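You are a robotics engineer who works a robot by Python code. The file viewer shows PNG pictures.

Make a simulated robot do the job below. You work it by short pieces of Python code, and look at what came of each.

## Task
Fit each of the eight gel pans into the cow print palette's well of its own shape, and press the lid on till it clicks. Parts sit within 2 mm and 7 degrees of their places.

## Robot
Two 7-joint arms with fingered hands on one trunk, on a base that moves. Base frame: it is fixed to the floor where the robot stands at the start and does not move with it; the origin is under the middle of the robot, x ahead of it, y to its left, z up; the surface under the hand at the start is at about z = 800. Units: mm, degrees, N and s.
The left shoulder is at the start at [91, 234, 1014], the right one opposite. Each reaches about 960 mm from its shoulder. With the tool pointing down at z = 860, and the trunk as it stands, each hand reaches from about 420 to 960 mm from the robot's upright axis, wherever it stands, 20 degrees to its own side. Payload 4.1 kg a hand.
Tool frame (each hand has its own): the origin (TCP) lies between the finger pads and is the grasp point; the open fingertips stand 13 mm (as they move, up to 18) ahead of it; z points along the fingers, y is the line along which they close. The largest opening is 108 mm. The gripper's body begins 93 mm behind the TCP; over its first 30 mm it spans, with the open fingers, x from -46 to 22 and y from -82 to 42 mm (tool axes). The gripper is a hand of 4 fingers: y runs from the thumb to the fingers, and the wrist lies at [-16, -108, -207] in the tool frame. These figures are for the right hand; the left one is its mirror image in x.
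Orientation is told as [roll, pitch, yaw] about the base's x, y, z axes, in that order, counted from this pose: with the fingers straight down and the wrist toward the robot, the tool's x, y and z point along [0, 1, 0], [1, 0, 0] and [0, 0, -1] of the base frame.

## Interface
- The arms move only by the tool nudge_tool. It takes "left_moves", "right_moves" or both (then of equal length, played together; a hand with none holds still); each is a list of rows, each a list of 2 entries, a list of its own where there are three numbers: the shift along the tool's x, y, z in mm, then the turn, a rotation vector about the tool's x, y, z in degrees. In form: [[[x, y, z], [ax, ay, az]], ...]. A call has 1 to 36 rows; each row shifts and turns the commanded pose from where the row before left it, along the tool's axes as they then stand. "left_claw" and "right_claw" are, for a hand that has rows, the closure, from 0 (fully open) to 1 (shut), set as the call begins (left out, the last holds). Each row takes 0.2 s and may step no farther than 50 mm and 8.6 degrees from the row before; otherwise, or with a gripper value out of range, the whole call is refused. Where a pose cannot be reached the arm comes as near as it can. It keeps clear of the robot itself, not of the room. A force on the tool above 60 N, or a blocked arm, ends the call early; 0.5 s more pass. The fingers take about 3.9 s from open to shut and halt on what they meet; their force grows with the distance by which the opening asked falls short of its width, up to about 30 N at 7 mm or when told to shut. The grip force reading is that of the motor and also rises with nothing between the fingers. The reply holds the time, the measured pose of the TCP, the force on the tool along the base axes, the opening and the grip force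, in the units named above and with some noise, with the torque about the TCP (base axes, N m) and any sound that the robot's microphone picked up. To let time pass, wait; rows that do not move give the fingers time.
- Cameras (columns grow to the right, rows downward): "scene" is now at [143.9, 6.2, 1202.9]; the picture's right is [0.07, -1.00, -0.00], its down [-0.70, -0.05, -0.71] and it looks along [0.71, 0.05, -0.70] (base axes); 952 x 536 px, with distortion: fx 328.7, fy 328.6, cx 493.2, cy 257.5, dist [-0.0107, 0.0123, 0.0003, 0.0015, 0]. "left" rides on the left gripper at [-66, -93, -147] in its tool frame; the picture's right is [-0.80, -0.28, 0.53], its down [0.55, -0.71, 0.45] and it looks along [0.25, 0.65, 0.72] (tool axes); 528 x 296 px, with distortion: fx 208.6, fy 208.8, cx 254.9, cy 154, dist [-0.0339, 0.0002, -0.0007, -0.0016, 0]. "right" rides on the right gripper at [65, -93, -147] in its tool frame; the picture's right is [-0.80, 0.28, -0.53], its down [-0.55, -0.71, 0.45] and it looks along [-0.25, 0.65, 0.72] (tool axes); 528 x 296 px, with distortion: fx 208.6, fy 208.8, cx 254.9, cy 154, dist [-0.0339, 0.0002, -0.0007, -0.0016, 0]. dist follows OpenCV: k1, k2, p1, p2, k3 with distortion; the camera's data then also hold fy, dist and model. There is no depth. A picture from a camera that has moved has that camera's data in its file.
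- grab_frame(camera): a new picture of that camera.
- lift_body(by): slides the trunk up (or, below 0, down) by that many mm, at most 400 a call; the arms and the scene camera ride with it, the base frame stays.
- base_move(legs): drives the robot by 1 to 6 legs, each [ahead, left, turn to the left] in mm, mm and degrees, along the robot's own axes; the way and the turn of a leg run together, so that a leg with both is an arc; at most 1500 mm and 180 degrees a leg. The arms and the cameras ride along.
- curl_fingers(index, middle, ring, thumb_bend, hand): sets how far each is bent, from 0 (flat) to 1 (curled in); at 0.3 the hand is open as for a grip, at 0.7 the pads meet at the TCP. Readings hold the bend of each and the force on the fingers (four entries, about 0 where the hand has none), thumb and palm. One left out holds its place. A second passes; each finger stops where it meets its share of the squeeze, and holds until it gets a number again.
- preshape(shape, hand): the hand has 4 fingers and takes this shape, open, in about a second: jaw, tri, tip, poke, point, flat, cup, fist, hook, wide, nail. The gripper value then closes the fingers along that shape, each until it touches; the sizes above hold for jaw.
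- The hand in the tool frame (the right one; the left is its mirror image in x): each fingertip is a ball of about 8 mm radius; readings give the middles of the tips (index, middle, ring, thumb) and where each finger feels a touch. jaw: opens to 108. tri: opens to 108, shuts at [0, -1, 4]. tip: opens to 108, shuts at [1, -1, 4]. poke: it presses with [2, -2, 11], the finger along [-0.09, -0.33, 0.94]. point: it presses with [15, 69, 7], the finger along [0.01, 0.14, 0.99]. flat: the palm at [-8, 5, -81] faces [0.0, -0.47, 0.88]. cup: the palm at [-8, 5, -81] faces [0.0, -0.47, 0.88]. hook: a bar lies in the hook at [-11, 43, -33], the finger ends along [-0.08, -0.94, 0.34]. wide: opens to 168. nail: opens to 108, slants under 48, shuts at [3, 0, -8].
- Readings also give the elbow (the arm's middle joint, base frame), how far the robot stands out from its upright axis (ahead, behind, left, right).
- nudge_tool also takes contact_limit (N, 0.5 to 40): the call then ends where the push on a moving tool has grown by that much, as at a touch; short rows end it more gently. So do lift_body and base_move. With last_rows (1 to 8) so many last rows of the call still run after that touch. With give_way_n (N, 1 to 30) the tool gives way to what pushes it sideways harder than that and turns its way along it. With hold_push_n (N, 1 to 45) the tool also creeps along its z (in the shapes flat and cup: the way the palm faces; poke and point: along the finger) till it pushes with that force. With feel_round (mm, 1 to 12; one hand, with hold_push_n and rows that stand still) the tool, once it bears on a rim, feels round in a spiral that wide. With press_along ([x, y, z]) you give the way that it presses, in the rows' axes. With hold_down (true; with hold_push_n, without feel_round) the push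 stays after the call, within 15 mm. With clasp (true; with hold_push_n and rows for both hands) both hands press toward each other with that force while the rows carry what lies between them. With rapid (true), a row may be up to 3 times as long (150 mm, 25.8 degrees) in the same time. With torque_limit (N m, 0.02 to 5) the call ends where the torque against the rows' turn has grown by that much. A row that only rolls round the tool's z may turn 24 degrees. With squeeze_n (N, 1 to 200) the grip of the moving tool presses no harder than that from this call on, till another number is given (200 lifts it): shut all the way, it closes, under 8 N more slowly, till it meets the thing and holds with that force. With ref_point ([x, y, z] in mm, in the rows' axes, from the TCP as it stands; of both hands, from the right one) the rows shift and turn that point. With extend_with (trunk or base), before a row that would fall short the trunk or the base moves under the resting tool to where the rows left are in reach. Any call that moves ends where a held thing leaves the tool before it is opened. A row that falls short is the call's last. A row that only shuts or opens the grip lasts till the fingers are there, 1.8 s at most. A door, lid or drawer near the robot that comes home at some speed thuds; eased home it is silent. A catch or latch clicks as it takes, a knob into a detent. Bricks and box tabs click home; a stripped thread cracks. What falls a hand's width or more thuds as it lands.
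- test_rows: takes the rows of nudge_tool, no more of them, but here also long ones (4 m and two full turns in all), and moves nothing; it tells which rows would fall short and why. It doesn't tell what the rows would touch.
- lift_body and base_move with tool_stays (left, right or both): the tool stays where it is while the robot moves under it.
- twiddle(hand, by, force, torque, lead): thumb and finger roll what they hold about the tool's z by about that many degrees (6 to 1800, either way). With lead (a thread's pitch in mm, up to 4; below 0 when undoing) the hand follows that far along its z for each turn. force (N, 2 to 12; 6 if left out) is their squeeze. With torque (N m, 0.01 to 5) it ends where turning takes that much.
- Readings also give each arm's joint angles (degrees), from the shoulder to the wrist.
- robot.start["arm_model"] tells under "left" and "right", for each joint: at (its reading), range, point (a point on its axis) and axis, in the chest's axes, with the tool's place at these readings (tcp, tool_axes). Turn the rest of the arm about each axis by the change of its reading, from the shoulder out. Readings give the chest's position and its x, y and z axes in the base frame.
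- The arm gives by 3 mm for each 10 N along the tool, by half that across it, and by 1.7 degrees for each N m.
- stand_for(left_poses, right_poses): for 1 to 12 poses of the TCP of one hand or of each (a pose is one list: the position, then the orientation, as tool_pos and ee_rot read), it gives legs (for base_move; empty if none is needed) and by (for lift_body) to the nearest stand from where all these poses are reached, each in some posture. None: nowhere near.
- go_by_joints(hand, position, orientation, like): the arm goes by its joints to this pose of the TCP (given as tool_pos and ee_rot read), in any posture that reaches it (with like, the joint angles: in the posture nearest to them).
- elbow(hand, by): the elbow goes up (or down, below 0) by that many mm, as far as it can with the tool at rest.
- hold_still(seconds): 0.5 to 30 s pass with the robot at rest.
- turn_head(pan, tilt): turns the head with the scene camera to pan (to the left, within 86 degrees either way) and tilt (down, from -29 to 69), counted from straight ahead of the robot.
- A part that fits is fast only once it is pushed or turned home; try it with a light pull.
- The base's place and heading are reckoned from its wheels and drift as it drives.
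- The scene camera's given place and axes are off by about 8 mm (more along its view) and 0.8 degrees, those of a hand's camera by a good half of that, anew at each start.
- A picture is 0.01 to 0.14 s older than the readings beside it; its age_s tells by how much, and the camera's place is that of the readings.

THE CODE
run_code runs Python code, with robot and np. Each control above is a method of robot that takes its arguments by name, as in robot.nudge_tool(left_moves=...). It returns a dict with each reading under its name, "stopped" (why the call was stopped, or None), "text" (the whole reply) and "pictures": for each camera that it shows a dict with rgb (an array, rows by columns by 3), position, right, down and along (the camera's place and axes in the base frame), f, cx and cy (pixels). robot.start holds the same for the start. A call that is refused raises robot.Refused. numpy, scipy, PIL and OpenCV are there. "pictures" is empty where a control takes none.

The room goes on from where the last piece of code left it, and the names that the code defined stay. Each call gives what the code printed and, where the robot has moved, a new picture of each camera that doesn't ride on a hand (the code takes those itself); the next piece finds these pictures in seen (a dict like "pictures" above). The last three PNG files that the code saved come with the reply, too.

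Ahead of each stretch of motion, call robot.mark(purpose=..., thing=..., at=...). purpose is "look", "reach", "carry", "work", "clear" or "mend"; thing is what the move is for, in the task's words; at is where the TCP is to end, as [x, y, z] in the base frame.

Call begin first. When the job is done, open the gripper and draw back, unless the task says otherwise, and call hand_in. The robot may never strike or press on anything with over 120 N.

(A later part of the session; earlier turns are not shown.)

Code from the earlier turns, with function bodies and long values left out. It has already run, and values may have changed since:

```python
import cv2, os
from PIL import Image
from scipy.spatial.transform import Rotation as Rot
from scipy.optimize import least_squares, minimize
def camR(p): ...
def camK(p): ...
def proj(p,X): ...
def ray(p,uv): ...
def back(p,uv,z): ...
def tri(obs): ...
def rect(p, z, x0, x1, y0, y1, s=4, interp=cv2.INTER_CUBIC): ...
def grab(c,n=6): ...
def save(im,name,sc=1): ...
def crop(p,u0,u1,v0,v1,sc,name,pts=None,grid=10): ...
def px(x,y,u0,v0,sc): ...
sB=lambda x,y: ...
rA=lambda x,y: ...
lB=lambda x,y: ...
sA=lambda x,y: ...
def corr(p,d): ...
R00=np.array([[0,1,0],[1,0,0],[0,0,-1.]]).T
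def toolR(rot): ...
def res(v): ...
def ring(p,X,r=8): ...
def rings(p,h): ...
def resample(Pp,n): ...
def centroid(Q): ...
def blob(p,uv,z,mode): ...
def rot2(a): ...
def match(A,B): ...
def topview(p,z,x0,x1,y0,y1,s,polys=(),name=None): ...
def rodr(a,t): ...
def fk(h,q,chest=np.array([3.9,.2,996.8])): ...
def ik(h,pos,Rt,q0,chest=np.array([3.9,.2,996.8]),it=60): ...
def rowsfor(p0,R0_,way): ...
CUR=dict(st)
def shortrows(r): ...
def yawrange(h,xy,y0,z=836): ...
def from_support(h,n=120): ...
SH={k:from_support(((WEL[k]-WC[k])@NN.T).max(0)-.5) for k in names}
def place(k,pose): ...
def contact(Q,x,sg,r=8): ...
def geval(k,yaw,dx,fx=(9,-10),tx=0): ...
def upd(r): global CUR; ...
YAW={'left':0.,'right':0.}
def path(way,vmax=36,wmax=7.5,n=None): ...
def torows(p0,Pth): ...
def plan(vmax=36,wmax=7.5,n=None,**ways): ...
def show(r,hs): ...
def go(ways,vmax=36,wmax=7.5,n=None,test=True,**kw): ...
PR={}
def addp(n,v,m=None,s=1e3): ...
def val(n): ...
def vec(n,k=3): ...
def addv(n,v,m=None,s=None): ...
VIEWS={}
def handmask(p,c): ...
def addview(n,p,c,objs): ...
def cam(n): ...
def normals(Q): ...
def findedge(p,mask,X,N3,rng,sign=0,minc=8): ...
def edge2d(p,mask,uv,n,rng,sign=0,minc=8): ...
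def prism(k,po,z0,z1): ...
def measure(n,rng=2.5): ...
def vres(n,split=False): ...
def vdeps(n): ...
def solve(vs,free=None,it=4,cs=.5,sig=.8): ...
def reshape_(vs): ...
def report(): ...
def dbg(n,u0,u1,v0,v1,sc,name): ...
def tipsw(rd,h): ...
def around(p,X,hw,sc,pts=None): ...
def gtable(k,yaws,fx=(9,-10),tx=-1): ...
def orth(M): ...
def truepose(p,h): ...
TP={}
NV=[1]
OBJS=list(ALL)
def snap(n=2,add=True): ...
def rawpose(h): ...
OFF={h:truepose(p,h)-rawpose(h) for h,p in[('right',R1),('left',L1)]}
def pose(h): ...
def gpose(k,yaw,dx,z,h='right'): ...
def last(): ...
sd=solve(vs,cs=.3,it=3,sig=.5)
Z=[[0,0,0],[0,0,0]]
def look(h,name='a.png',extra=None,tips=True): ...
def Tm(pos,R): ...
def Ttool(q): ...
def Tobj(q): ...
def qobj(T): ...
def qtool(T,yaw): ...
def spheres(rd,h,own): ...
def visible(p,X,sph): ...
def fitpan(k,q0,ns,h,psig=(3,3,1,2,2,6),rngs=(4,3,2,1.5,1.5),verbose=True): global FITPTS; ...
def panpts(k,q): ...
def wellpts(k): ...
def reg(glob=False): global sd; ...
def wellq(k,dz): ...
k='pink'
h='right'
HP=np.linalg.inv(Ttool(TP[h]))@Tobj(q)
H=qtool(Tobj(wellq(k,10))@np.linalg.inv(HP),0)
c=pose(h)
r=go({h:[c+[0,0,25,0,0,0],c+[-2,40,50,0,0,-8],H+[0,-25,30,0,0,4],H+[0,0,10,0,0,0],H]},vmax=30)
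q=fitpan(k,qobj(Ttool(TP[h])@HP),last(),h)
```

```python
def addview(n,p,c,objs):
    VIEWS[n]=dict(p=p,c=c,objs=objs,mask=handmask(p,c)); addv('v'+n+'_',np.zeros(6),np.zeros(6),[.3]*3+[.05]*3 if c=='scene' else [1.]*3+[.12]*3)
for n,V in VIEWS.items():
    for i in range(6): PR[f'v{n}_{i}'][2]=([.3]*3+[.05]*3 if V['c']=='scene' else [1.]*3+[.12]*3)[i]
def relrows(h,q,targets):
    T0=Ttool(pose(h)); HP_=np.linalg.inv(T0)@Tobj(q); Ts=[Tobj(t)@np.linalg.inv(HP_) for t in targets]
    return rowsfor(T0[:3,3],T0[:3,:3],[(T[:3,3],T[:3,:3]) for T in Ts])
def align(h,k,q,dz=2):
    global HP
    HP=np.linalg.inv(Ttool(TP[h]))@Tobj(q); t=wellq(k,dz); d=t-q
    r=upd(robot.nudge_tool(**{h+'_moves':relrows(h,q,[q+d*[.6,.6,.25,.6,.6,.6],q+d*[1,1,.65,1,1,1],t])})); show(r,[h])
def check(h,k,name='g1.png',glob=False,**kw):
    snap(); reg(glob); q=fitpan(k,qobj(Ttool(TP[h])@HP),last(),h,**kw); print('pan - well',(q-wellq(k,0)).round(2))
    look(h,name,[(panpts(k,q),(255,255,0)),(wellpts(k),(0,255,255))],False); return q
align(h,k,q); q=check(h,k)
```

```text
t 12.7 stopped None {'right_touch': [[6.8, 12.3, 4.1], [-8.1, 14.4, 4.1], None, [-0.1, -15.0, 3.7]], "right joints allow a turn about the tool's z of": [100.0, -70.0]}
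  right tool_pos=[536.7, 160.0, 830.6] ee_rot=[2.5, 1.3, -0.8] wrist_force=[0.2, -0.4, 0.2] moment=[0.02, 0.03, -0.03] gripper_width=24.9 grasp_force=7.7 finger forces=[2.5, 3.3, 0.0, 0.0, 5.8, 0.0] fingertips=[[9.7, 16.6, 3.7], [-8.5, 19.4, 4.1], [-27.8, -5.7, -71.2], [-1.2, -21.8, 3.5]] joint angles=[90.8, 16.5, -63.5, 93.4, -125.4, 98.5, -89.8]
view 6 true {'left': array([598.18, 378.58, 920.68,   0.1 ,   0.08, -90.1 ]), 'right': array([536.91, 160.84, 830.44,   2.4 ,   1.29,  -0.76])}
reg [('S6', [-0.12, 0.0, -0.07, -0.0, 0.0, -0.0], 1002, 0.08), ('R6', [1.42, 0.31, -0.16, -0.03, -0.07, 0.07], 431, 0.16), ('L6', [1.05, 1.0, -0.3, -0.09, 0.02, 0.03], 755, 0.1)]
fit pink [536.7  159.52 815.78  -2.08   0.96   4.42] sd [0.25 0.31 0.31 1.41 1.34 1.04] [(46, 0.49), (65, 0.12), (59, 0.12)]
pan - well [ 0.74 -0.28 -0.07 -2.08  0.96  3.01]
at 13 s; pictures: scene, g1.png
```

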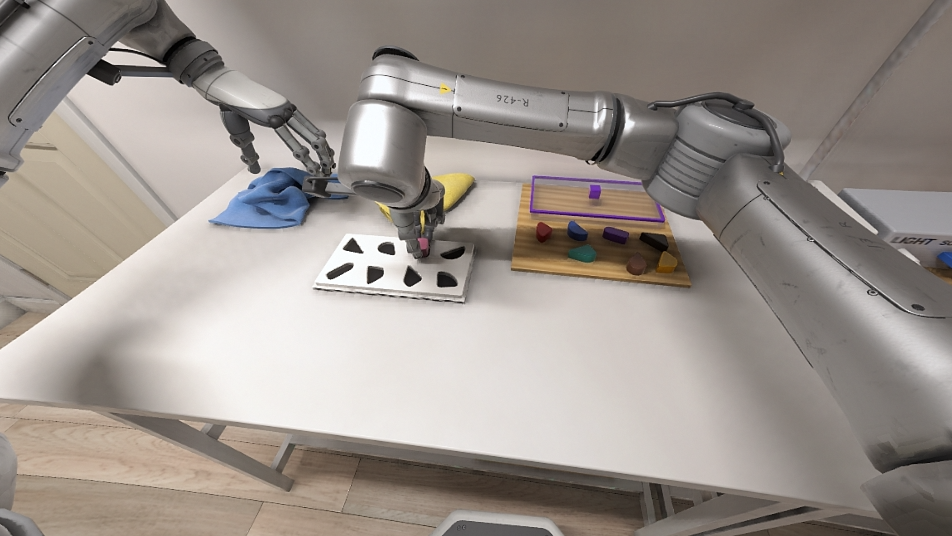

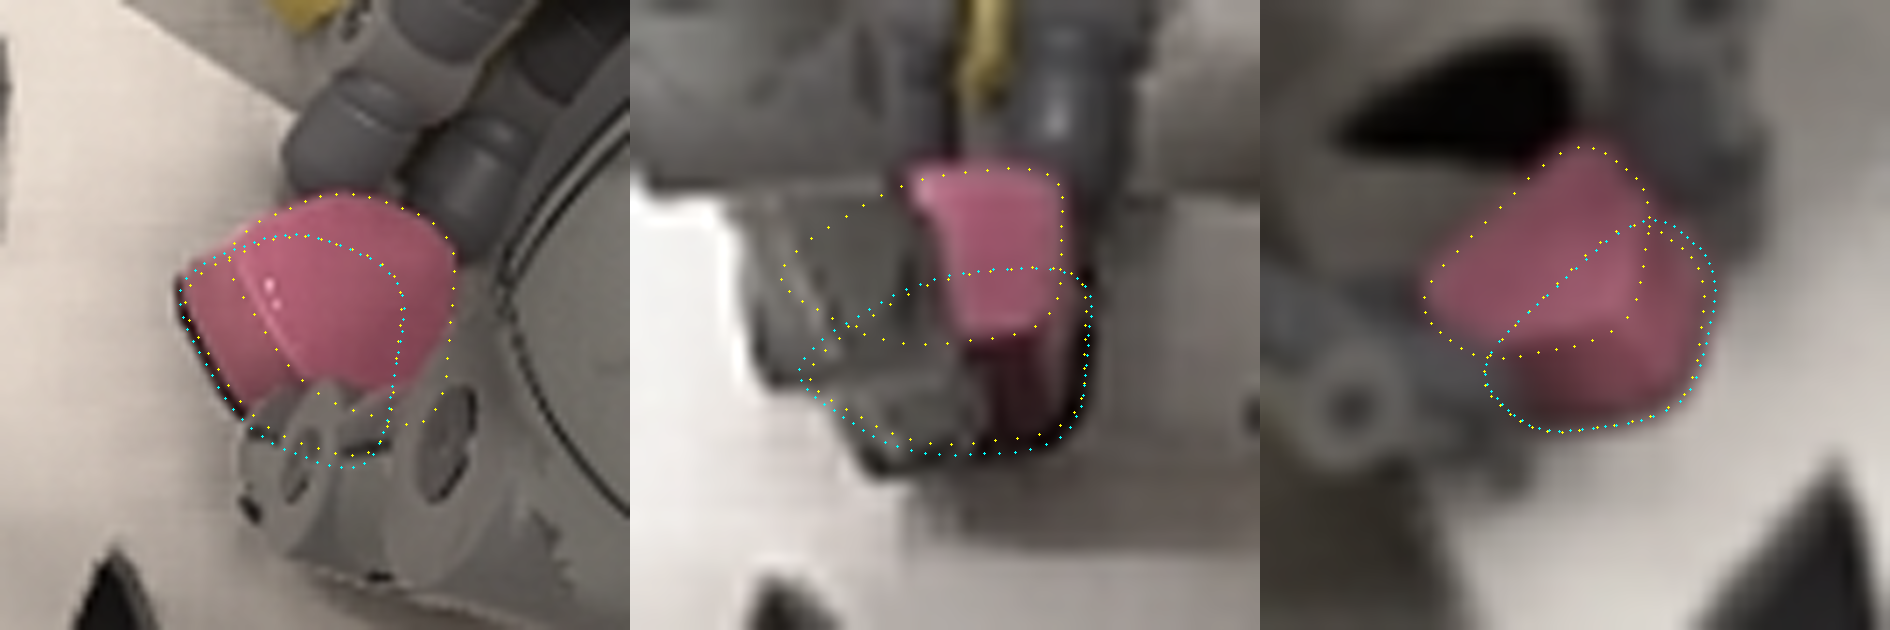

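```python
def Tcam(n): p=cam(n); return Tm(p['position'],camR(p).T)
for n in ['S5','R5','L5']: measure(n,1.8)
solve(['S5','R5','L5'],free=lambda k:k[0]=='v',cs=.3,it=3,sig=.5)
q5=fitpan(k,np.array([534.69,156.79,825.54,0.06,-0.43,1.68]),['S5','R5','L5'],h)
CP=np.linalg.inv(Tcam('R5'))@Tobj(q5)
q=qobj(Tcam('R6')@CP); print((q-wellq(k,0)).round(2))
dbg('R6',0,400,0,296,4,'a.png');
```

```text
fit pink [534.73 156.82 825.56   0.02  -0.88   1.56] sd [0.21 0.2  0.21 0.99 1.32 0.9 ] [(46, 0.08), (83, 0.1), (98, 0.14)]
[ 0.4   0.73  0.91  0.03 -0.86  0.24]
at 13 s; pictures: a.png
```

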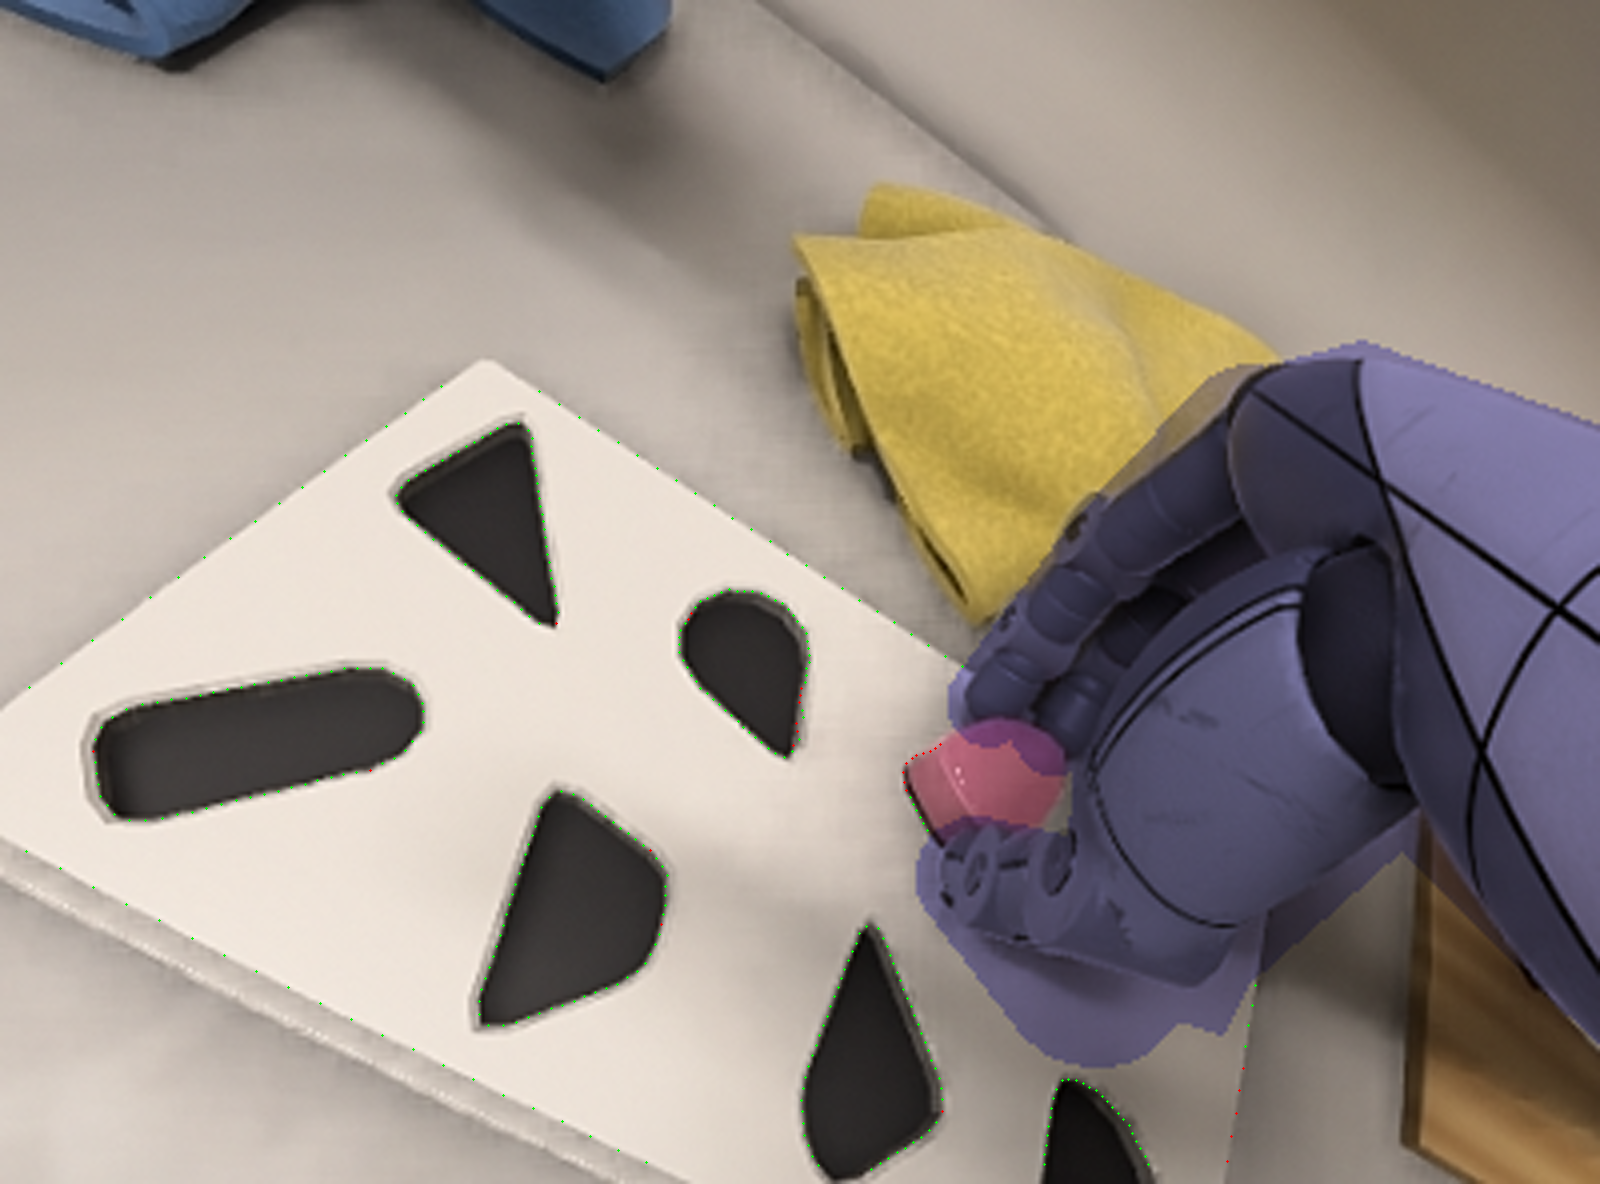

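```python
def insert(h,k,q,depth=8,lim=3,**kw):
    t=wellq(k,0); d=t-q; z0=q[2]-t[2]; zs=np.arange(z0-1,-depth-.1,-1.3); T=[]
    for i,z in enumerate(zs):
        a=min(1,(i+1)/1.5); x=q+d*a*np.array([1,1,0,0,0,1]); x[2]=t[2]+z; T.append(x)
    r=upd(robot.nudge_tool(**{h+'_moves':relrows(h,q,T)},contact_limit=lim,**kw)); show(r,[h])
def check2(h,k,name='g1.png'):
    snap(); reg(); q=qobj(Tcam(h[0].upper()+str(NV[0]))@CP); print('pan - well',(q-wellq(k,0)).round(2))
    look(h,name,[(panpts(k,q),(255,255,0)),(wellpts(k),(0,255,255))],False); return q
OBJS.remove('Wpink'); OBJS.append('Ipink')
insert(h,k,q-[.1,.2,0,0,0,0]); q=check2(h,k)
```

```text
t 14.4 stopped stopped in row 6 (right hand): the force on the tool changed by as much as was asked; the commanded pose now lies on the row's line, as far along as the tool got {'right_touch': [[6.7, 11.6, 4.1], [-8.7, 15.3, 5.6], None, [-1.2, -14.6, 2.9]], "right joints allow a turn about the tool's z of": [100.0, -70.0], 'stopped in row 6 (right hand)': "the force on the tool changed by as much as was asked; the commanded pose now lies on the row's line, as far along as the tool got"}
  right tool_pos=[537.4, 158.5, 827.7] ee_rot=[2.3, 1.2, -1.2] wrist_force=[-0.7, -0.7, 0.4] moment=[-0.04, -0.04, -0.03] gripper_width=25.0 grasp_force=7.0 finger forces=[2.1, 4.8, 0.1, 0.0, 5.5, 0.1] fingertips=[[9.6, 16.1, 4.0], [-8.5, 19.4, 4.1], [-27.8, -5.7, -71.2], [-1.2, -21.8, 3.5]] joint angles=[90.7, 16.4, -63.9, 93.4, -125.5, 98.5, -89.2]
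view 7 true {'left': array([598.17, 378.58, 920.68,   0.09,   0.08, -90.1 ]), 'right': array([536.38, 159.59, 827.41,   2.35,   1.28,  -1.29])}
reg [('S7', [-0.05, -0.02, -0.04, -0.0, 0.0, -0.01], 981, 0.08), ('R7', [0.86, 0.12, 0.37, -0.01, -0.08, 0.0], 414, 0.14), ('L7', [1.15, 1.11, -0.18, -0.08, 0.03, 0.01], 742, 0.1)]
pan - well [ 0.24 -0.06 -2.68 -0.05 -0.86 -0.23]
at 14 s; pictures: scene, g1.png
```

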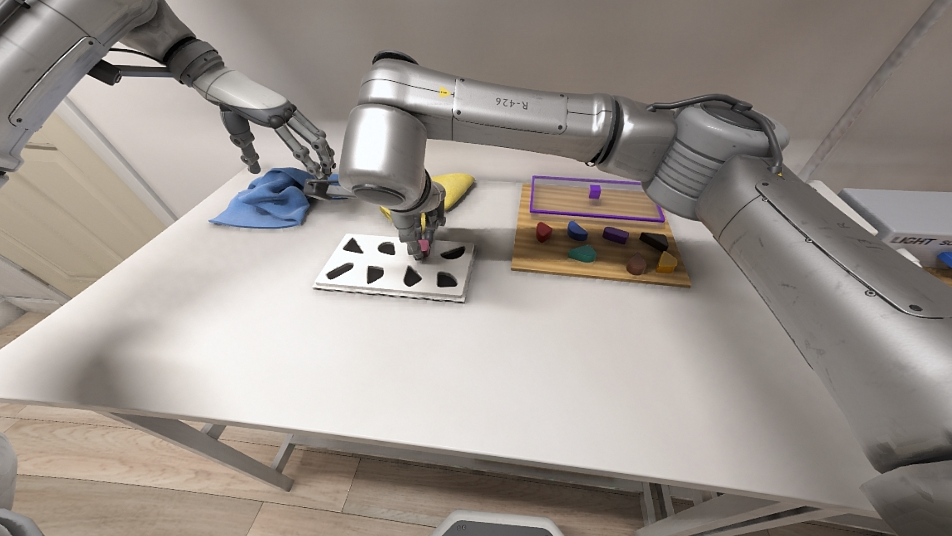

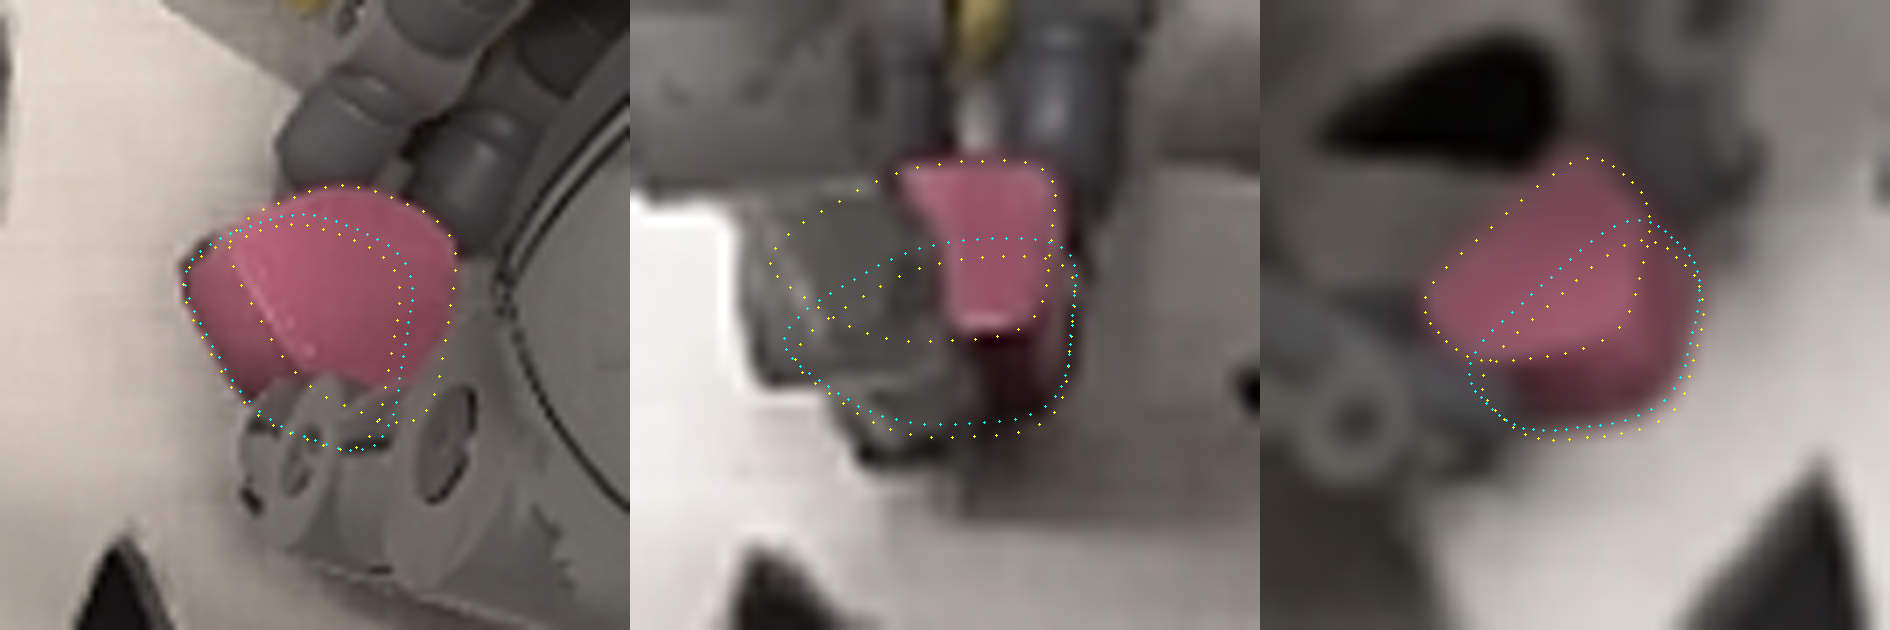

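```python
def release(h,k,gap=9,up=22):
    w=CUR[h+'_gripper_width']; c=pose(h)
    robot.mark(purpose='clear',thing=k+' gel pan',at=list(c[:3]+[0,0,up]))
    rows=torows(c,[c+[0,0,z,0,0,0] for z in(.3,.6,.9,1.5,up*.3,up*.7,up)])
    r=upd(robot.nudge_tool(**{h+'_moves':rows,h+'_claw':1-(w+2+gap)/108})); show(r,[h])
def seat(h,k,name='g1.png'):
    snap(); reg(); q=fitpan(k,wellq(k,-5),last(),h,psig=(1,1,4,4,4,3)); print('seated - well',(q-wellq(k,0)).round(2))
    ims=[]
    for n in last():
        p=cam(n); hw,sc=(45,7) if n[0]==h[0].upper() else (21,15); ims.append(around(p,q[:3]+[0,0,10],hw,sc,[(proj(p,panpts(k,q)[40:]),(255,255,0)),(proj(p,wellpts(k)),(0,255,255))]))
    Image.fromarray(np.hstack(ims)).save(name); return q
release(h,k); q=seat(h,k)
```

```text
t 17.1 stopped None {"right joints allow a turn about the tool's z of": [90.0, -70.0]}
  right tool_pos=[536.0, 159.0, 849.0] ee_rot=[2.3, 1.3, -1.3] wrist_force=[-0.7, 0.1, 0.3] moment=[-0.02, -0.02, -0.01] gripper_width=37.1 grasp_force=0.0 finger forces=[0.0, 0.0, 0.0, 0.0, 0.0, 0.0] fingertips=[[8.8, 25.9, 3.8], [-9.7, 26.4, 3.8], [-27.2, -8.3, -59.2], [-1.4, -25.8, 2.9]] joint angles=[92.5, 17.0, -62.5, 92.9, -123.7, 99.5, -90.0]
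view 8 true {'left': array([598.18, 378.61, 920.67,   0.09,   0.09, -90.1 ]), 'right': array([537.19, 159.03, 849.7 ,   2.36,   1.29,  -1.27])}
reg [('S8', [-0.07, 0.02, -0.15, -0.0, 0.0, -0.0], 1097, 0.08), ('R8', [0.09, 0.65, 0.12, -0.06, -0.08, 0.05], 454, 0.12), ('L8', [1.19, 0.94, -0.38, -0.09, 0.01, 0.0], 680, 0.09)]
fit pink [536.41 158.98 809.79  -1.7    0.49   1.24] sd [0.33 0.44 0.39 2.19 1.53 1.28] [(22, 0.05), (62, 0.14), (51, 0.05)]
seated - well [ 0.44 -0.82 -6.06 -1.7   0.49 -0.18]
at 17 s; pictures: scene, g1.png
```

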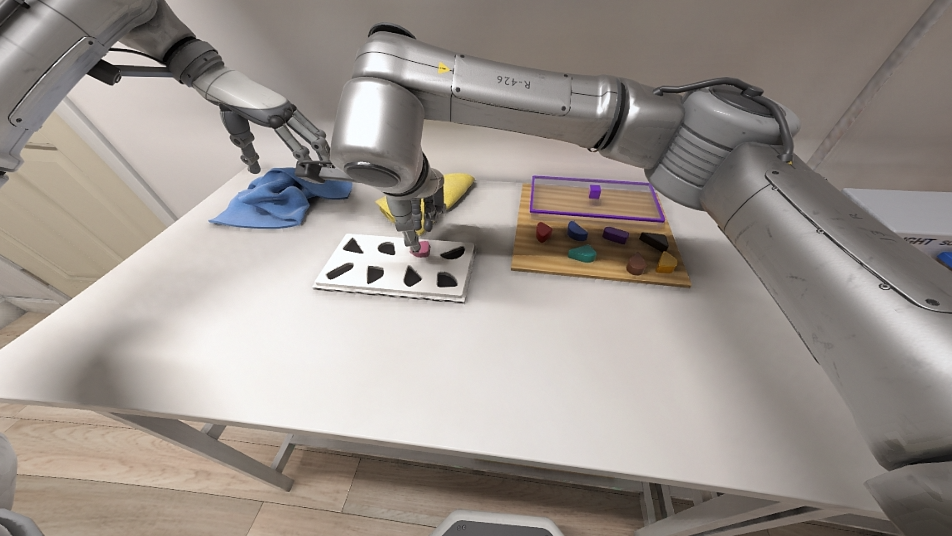

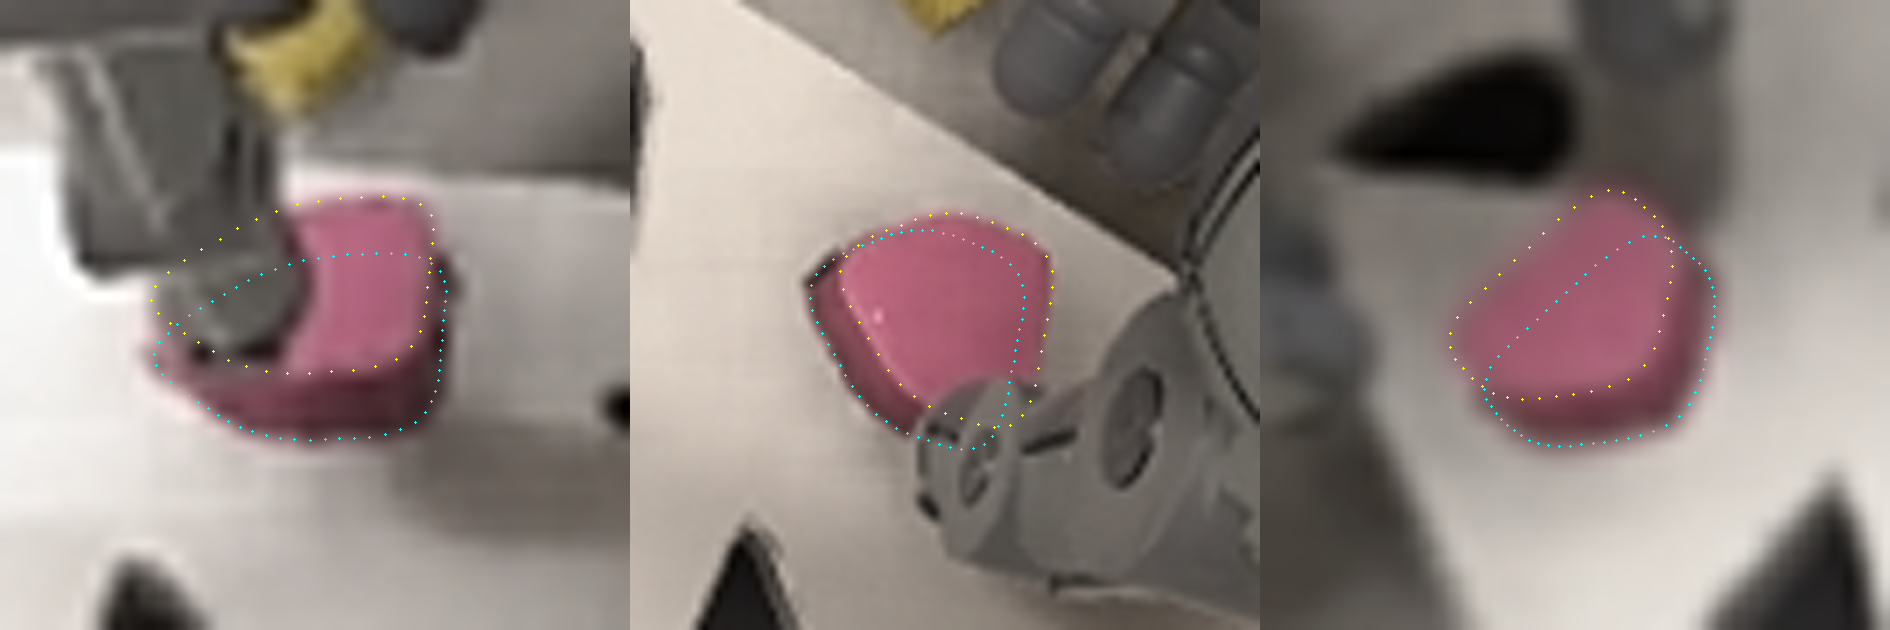

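```python
CMD={'right':Ttool(np.array([536.7,159.5,849.5,2.3,1.3,-1.3])),'left':Ttool(np.array([600,380,920,0,0,-90.]))}
def cmdpose(h): return qtool(CMD[h],YAW[h])
def nudge(**kw):
    r=upd(robot.nudge_tool(**kw))
    for h in['left','right']:
        if h+'_moves' in kw:
            Ts=[CMD[h]]
            for d,w in kw[h+'_moves']: Ts.append(Ts[-1]@Tm(d,Rot.from_rotvec(np.radians(w)).as_matrix()))
            if r['stopped'] or 'hold_push_n' in kw:
                x=np.array(r[h+'_tool_pos']); i=int(np.argmin([np.linalg.norm(T[:3,3]-x) for T in Ts])); Ts=Ts[:i+1]; Ts[-1]=Ts[-1].copy(); Ts[-1][2,3]=x[2]
            for T in Ts: YAW[h]=qtool(T,YAW[h])[5]
            CMD[h]=Ts[-1]
    hs=[h for h in['left','right'] if h+'_moves' in kw]; show(r,hs); print('  read-cmd',{h:(rawpose(h)-cmdpose(h)).round(1).tolist() for h in hs}); return r
def pose(h): return cmdpose(h)+OFF[h]
def go(ways,vmax=36,wmax=7.5,n=None,test=True,**kw):
    pl=plan(vmax,wmax,n,**ways)
    if test:
        t=robot.test_rows(**pl)['text']
        if 'fall short' in t: print(t); raise RuntimeError('short')
    return nudge(**pl,**kw)
def reg(glob=False):
    global sd
    for rng in(3,1.8):
        for n in last(): measure(n,rng)
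        solve(last(),free=lambda k:k[0]=='v',cs=.3 if rng<2 else 1,it=3,sig=.5)
    if glob: sd=solve([n for n in VIEWS if 'E' in VIEWS[n]],cs=.3,it=2,sig=.5)
    for h in['left','right']:
        n=h[0].upper()+str(NV[0]); TP[h]=truepose(corr(VIEWS[n]['p'],vec('v'+n+'_',6)),h); OFF[h]=TP[h]-rawpose(h)
    print('reg',[(n,vec('v'+n+'_',6).round(1).tolist(),len(vres(n)),round(float(np.median(np.abs(np.r_[vres(n),0]))),2)) for n in last()]); print(' TP',{h:TP[h].round(1).tolist() for h in TP},'OFF',{h:OFF[h].round(1).tolist() for h in OFF})
def relrows(h,q,targets):
    T0=Ttool(pose(h)); HP_=np.linalg.inv(Ttool(TP[h]))@Tobj(q); Ts=[Tobj(t)@np.linalg.inv(HP_) for t in targets]
    return rowsfor(T0[:3,3],T0[:3,:3],[(T[:3,3],T[:3,:3]) for T in Ts])
print(robot.test_rows(left_moves=[Z],right_moves=[Z])['text'])
for hh in CMD: print(hh,(CMD[hh][:3,3]+np.array(CUR[hh+'_fingertips'])@CMD[hh][:3,:3].T).round(1).tolist())
reg(True); reshape_([n for n in VIEWS if 'E' in VIEWS[n]]); report()
k='blue'; G=gpose(k,-54,2,val('zb')+15); print(G)
c=pose(h)
robot.mark(purpose='reach',thing='blue gel pan',at=list(G[:3]))
go({h:[c+[5,-25,22,0,0,-3],G+[-6,25,52,0,0,3],G+[0,0,38,0,0,0],G+[0,0,28,0,0,0]]},right_claw=1-33/108)
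snap(); reg(); look(h,'g1.png')
```

```text
every row is in reach
left fingertips at the last pose, as now bent (base frame): [[589.0, 320.0, 916.0], [608.0, 319.0, 916.0], [626.0, 319.0, 920.0], [605.0, 442.0, 918.0]]
right fingertips at the last pose, as now bent (base frame): [[562.0, 168.0, 844.0], [561.0, 150.0, 844.0], [529.0, 131.0, 908.0], [510.0, 158.0, 846.0]]
right [[562.7, 167.9, 845.5], [562.8, 149.4, 844.7], [529.1, 130.1, 907.7], [510.8, 158.8, 847.1]]
left [[591.1, 319.3, 916.5], [610.0, 317.4, 916.0], [627.9, 318.0, 919.8], [606.4, 440.7, 918.0]]
reg [('S8', [-0.0, 0.0, -0.1, 0.0, 0.0, -0.0], 1096, 0.08), ('R8', [-0.2, 0.6, 0.1, -0.0, -0.0, 0.0], 462, 0.12), ('L8', [0.7, 0.6, -0.3, -0.1, 0.0, -0.0], 680, 0.09)]
 TP {'left': [597.9, 379.5, 920.2, 0.1, 0.1, -90.1], 'right': [536.6, 158.9, 849.2, 2.4, 1.3, -1.3]} OFF {'right': [0.6, -0.1, 0.2, 0.1, 0.0, 0.0], 'left': [-1.0, -1.7, 1.5, 0.0, -0.1, 0.0]}
scene [ 0.78  1.45  6.72 -0.47 -0.2   0.33] [1.31, 1.51, 1.79, 0.05, 0.09, 0.08] 0.02
right [ 4.6  -0.27  1.11 -0.33 -0.71  0.17] [1.19, 1.14, 1.67, 0.08, 0.07, 0.09] 0.02
left [ 0.09 -0.66  3.01  0.14 -0.11  0.2 ] [1.22, 1.16, 1.64, 0.08, 0.07, 0.09] -0.13
{'zb': (810.88, 2.02), 'zd': (816.14, 2.01), 'hp': (14.81, 0.1), 'far': (-0.79, 0.07), 'clr': (0.62, 0.03), 'hl': (21.83, 0.19), 'hl2': (17.33, 0.18), 'lidx': (61.69, 0.17), 'lidy': (119.45, 0.24), 'lidxi': (57.16, 0.18), 'lidyi': (115.35, 0.24), 'deckx': (57.87, 0.1), 'decky': (115.4, 0.19)}
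board [ 629.53 -138.37   -3.83]
lid [ 692.04 -143.5    -3.16]
deck [508.81 191.28  -2.57]
red [595.2 -45.  131.2] [474.8 107.1   0.3]
blue [ 600.5 -103.1  -87.4] [534.2 104.   -1.4]
purple [ 595.6 -171.   109.8] [483.5 278.8   0.1]
black [ 584.3 -237.5 -176.3] [539.4 279.4  -0.6]
pink [542.9 -30.3  40.9] [536.1 160.    1.4]
teal [ 544.3 -109.7   68.9] [477.9 161.7   0.5]
brown [ 525.7 -190.2  116.2] [539.5 219.9  -0.7]
yellow [ 530.9 -238.2  -46.1] [480.8 222.   -0.1]
[ 598.27736612 -103.35775427  825.88080038    0.            0.          -54.        ]
t 19.8 stopped None {"right joints allow a turn about the tool's z of": [260.0, -100.0]}
  right tool_pos=[596.0, -103.8, 852.4] ee_rot=[-0.1, 0.3, -54.1] wrist_force=[0.3, -0.1, -0.4] moment=[0.02, 0.0, 0.02] gripper_width=33.4 grasp_force=0.1 finger forces=[0.1, 0.0, 0.1, 0.0, 0.0, 0.0] fingertips=[[9.3, 23.9, 3.4], [-8.4, 24.6, 5.0], [-27.2, -6.5, -60.4], [-2.7, -24.2, 3.5]] joint angles=[104.9, 43.2, -90.2, 97.0, -100.4, 100.0, -54.3]
  read-cmd {'right': [-1.6, -0.6, -1.7, -0.1, 0.4, -0.1]}
view 9 true {'left': array([598.27, 378.86, 920.6 ,   0.09,   0.06, -90.09]), 'right': array([ 596.23, -102.87,  852.4 ,   -0.09,    0.24,  -54.  ])}
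reg [('S9', [0.1, 0.0, 0.0, -0.0, -0.0, 0.0], 1221, 0.07), ('R9', [-1.2, 1.0, -1.9, -0.1, 0.1, 0.1], 381, 0.11), ('L9', [0.7, 0.3, -0.2, -0.1, -0.0, 0.0], 907, 0.08)]
 TP {'left': [598.0, 379.6, 920.2, 0.1, 0.1, -90.1], 'right': [595.3, -100.5, 852.7, -0.1, 0.2, -54.1]} OFF {'right': [-0.7, 3.3, 0.3, 0.0, -0.1, -0.0], 'left': [-0.9, -1.9, 1.7, 0.0, -0.1, 0.0]}
at 20 s; pictures: scene, g1.png
```

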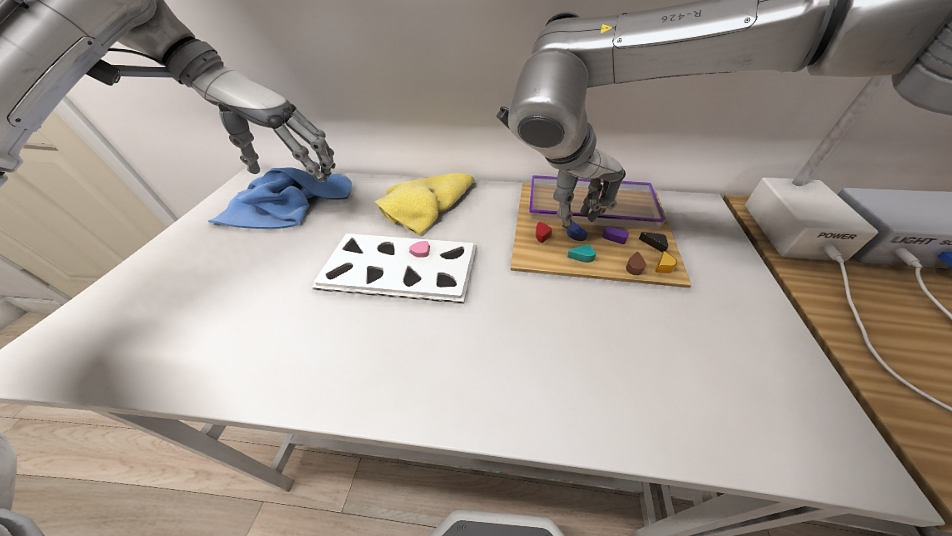

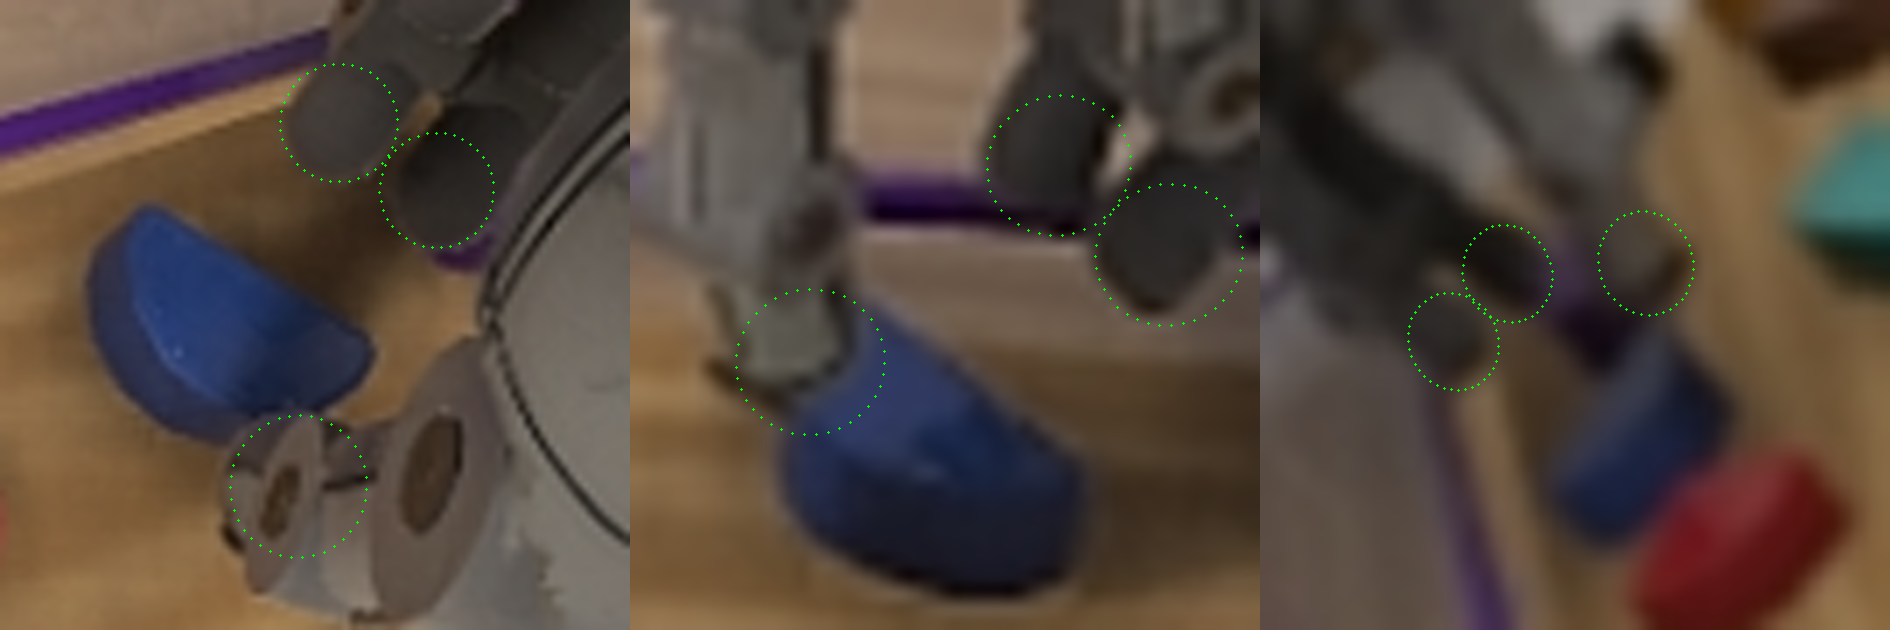

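```python
def descend(h,G):
    c=pose(h); d=G-c
    r=nudge(**{h+'_moves':torows(c,[c+d*np.array([a,a,b,a,a,a]) for a,b in[(.6,.15),(1,.42),(1,.72),(1,.92),(1,1)]])})
    snap(); reg(); e=G-TP[h]; print('grasp err',e.round(2)); return e,r
def close(h,k,e,sq=7):
    R=toolR(TP[h][3:]); d=R.T@e[:3]; d=np.where(np.abs(d)>.7,d*.7,0)
    r=nudge(**{h+'_moves':[[list(map(float,d)),[0,0,0]]]+[Z]*7,h+'_claw':1},squeeze_n=sq)
    OBJS.remove('P'+k); snap(); reg()
    global HP,CP
    q=fitpan(k,np.r_[vec('P'+k)[:2],val('zb'),0,0,vec('P'+k)[2]],last(),h,psig=(2,2,.5,2,2,5)); print('moved by',(q-np.r_[vec('P'+k)[:2],val('zb'),0,0,vec('P'+k)[2]]).round(2))
    HP=np.linalg.inv(Ttool(TP[h]))@Tobj(q); look(h,'g1.png',[(panpts(k,q),(255,255,0))],False); return q
reg(True)
G=gpose(k,-54,1,val('zb')+15); print(G)
e,r=descend(h,G)
if np.abs(e[:3]).max()<2.5 and not r['stopped']: q=close(h,k,e)
else: look(h,'g1.png')
```

```text
reg [('S9', [0.1, 0.0, 0.0, -0.0, -0.0, 0.0], 1221, 0.07), ('R9', [-0.5, 0.5, -1.1, 0.0, -0.0, -0.1], 417, 0.09), ('L9', [0.6, 0.2, -0.1, -0.1, -0.0, 0.0], 913, 0.08)]
 TP {'left': [598.0, 379.5, 920.2, 0.1, 0.1, -90.1], 'right': [595.8, -101.7, 852.7, -0.1, 0.3, -53.9]} OFF {'right': [-0.2, 2.1, 0.3, -0.0, -0.0, 0.2], 'left': [-0.9, -2.0, 1.7, 0.0, -0.1, 0.0]}
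[ 598.51656707 -103.65484806  825.96934729    0.            0.          -54.        ]
t 21.1 stopped None {'right_touch': [[13.6, 36.7, -4.3], None, None, None], "right joints allow a turn about the tool's z of": [250.0, -100.0]}
  right tool_pos=[597.7, -106.2, 825.8] ee_rot=[0.0, 0.1, -54.0] wrist_force=[-0.2, -0.7, 2.4] moment=[-0.06, -0.04, -0.01] gripper_width=33.7 grasp_force=0.0 finger forces=[1.4, 0.0, 0.0, 0.1, 0.1, 0.0] fingertips=[[9.3, 23.9, 3.4], [-8.4, 24.6, 5.0], [-27.2, -6.5, -60.4], [-2.7, -24.2, 3.5]] joint angles=[102.7, 42.4, -91.4, 97.1, -102.5, 98.4, -53.0]
  read-cmd {'right': [-1.0, -0.5, 0.1, -0.0, 0.1, 0.2]}
view 10 true {'left': array([597.86, 378.51, 921.  ,   0.13,   0.09, -90.11]), 'right': array([ 598.19, -104.54,  826.26,   -0.01,    0.15,  -53.97])}
reg [('S10', [0.1, -0.0, 0.3, 0.0, -0.0, 0.0], 1167, 0.08), ('R10', [-0.2, -0.3, 0.8, -0.0, 0.1, -0.2], 408, 0.11), ('L10', [0.5, 0.5, 0.1, -0.1, 0.0, 0.0], 871, 0.08)]
 TP {'left': [597.8, 379.1, 920.4, 0.2, 0.2, -90.1], 'right': [598.5, -105.2, 825.9, -0.2, 0.2, -53.9]} OFF {'right': [0.8, 1.0, 0.1, -0.2, 0.1, 0.1], 'left': [-0.7, -2.0, 1.4, -0.0, -0.0, 0.0]}
grasp err [-0.01  1.53  0.12  0.17 -0.18 -0.11]
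t 23.1 stopped None {'left_mean force': [0.03, -0.02, 0.32], 'right_mean force': [0.1, -0.08, 0.18], 'right_touch': [[10.4, 10.2, 4.4], [-7.9, 7.8, 4.1], None, [-0.2, -13.6, 3.5]], "right joints allow a turn about the tool's z of": [250.0, -100.0]}
  right tool_pos=[598.7, -104.9, 825.3] ee_rot=[-0.1, 0.2, -53.9] wrist_force=[0.4, -0.4, 1.1] moment=[0.0, 0.02, 0.01] gripper_width=17.3 grasp_force=6.9 finger forces=[3.2, 3.0, 0.1, 0.0, 6.0, 0.0] fingertips=[[9.0, 15.1, 4.1], [-9.5, 13.9, 3.7], [-26.8, -6.9, -67.4], [-1.0, -18.6, 3.5]] joint angles=[102.7, 42.3, -91.3, 97.1, -102.4, 98.4, -53.0]
  read-cmd {'right': [0.0, -0.2, -0.4, -0.1, 0.2, 0.3]}
view 11 true {'left': array([598.19, 378.6 , 920.78,   0.1 ,   0.08, -90.1 ]), 'right': array([ 598.81, -105.23,  824.7 ,   -0.09,    0.31,  -54.01])}
reg [('S11', [0.0, 0.0, -0.0, 0.0, -0.0, 0.0], 1154, 0.07), ('R11', [-0.6, 0.6, -1.3, 0.1, 0.0, -0.1], 377, 0.11), ('L11', [0.6, 0.2, -0.1, -0.1, 0.0, 0.0], 897, 0.08)]
 TP {'left': [597.9, 379.2, 920.3, 0.1, 0.2, -90.1], 'right': [598.4, -103.9, 825.2, -0.2, 0.3, -53.9]} OFF {'right': [-0.3, 1.0, -0.1, -0.1, 0.1, 0.0], 'left': [-1.0, -2.0, 1.6, 0.0, -0.0, 0.0]}
fit blue [ 599.44 -102.67  811.19   -1.32   -1.57  -91.2 ] sd [0.27 0.31 0.3  1.52 1.24 0.91] [(64, 0.13), (75, 0.19), (35, 0.15)]
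moved by [-0.56  1.32  0.22 -1.32 -1.57 -3.89]
at 23 s; pictures: scene, g1.png
```

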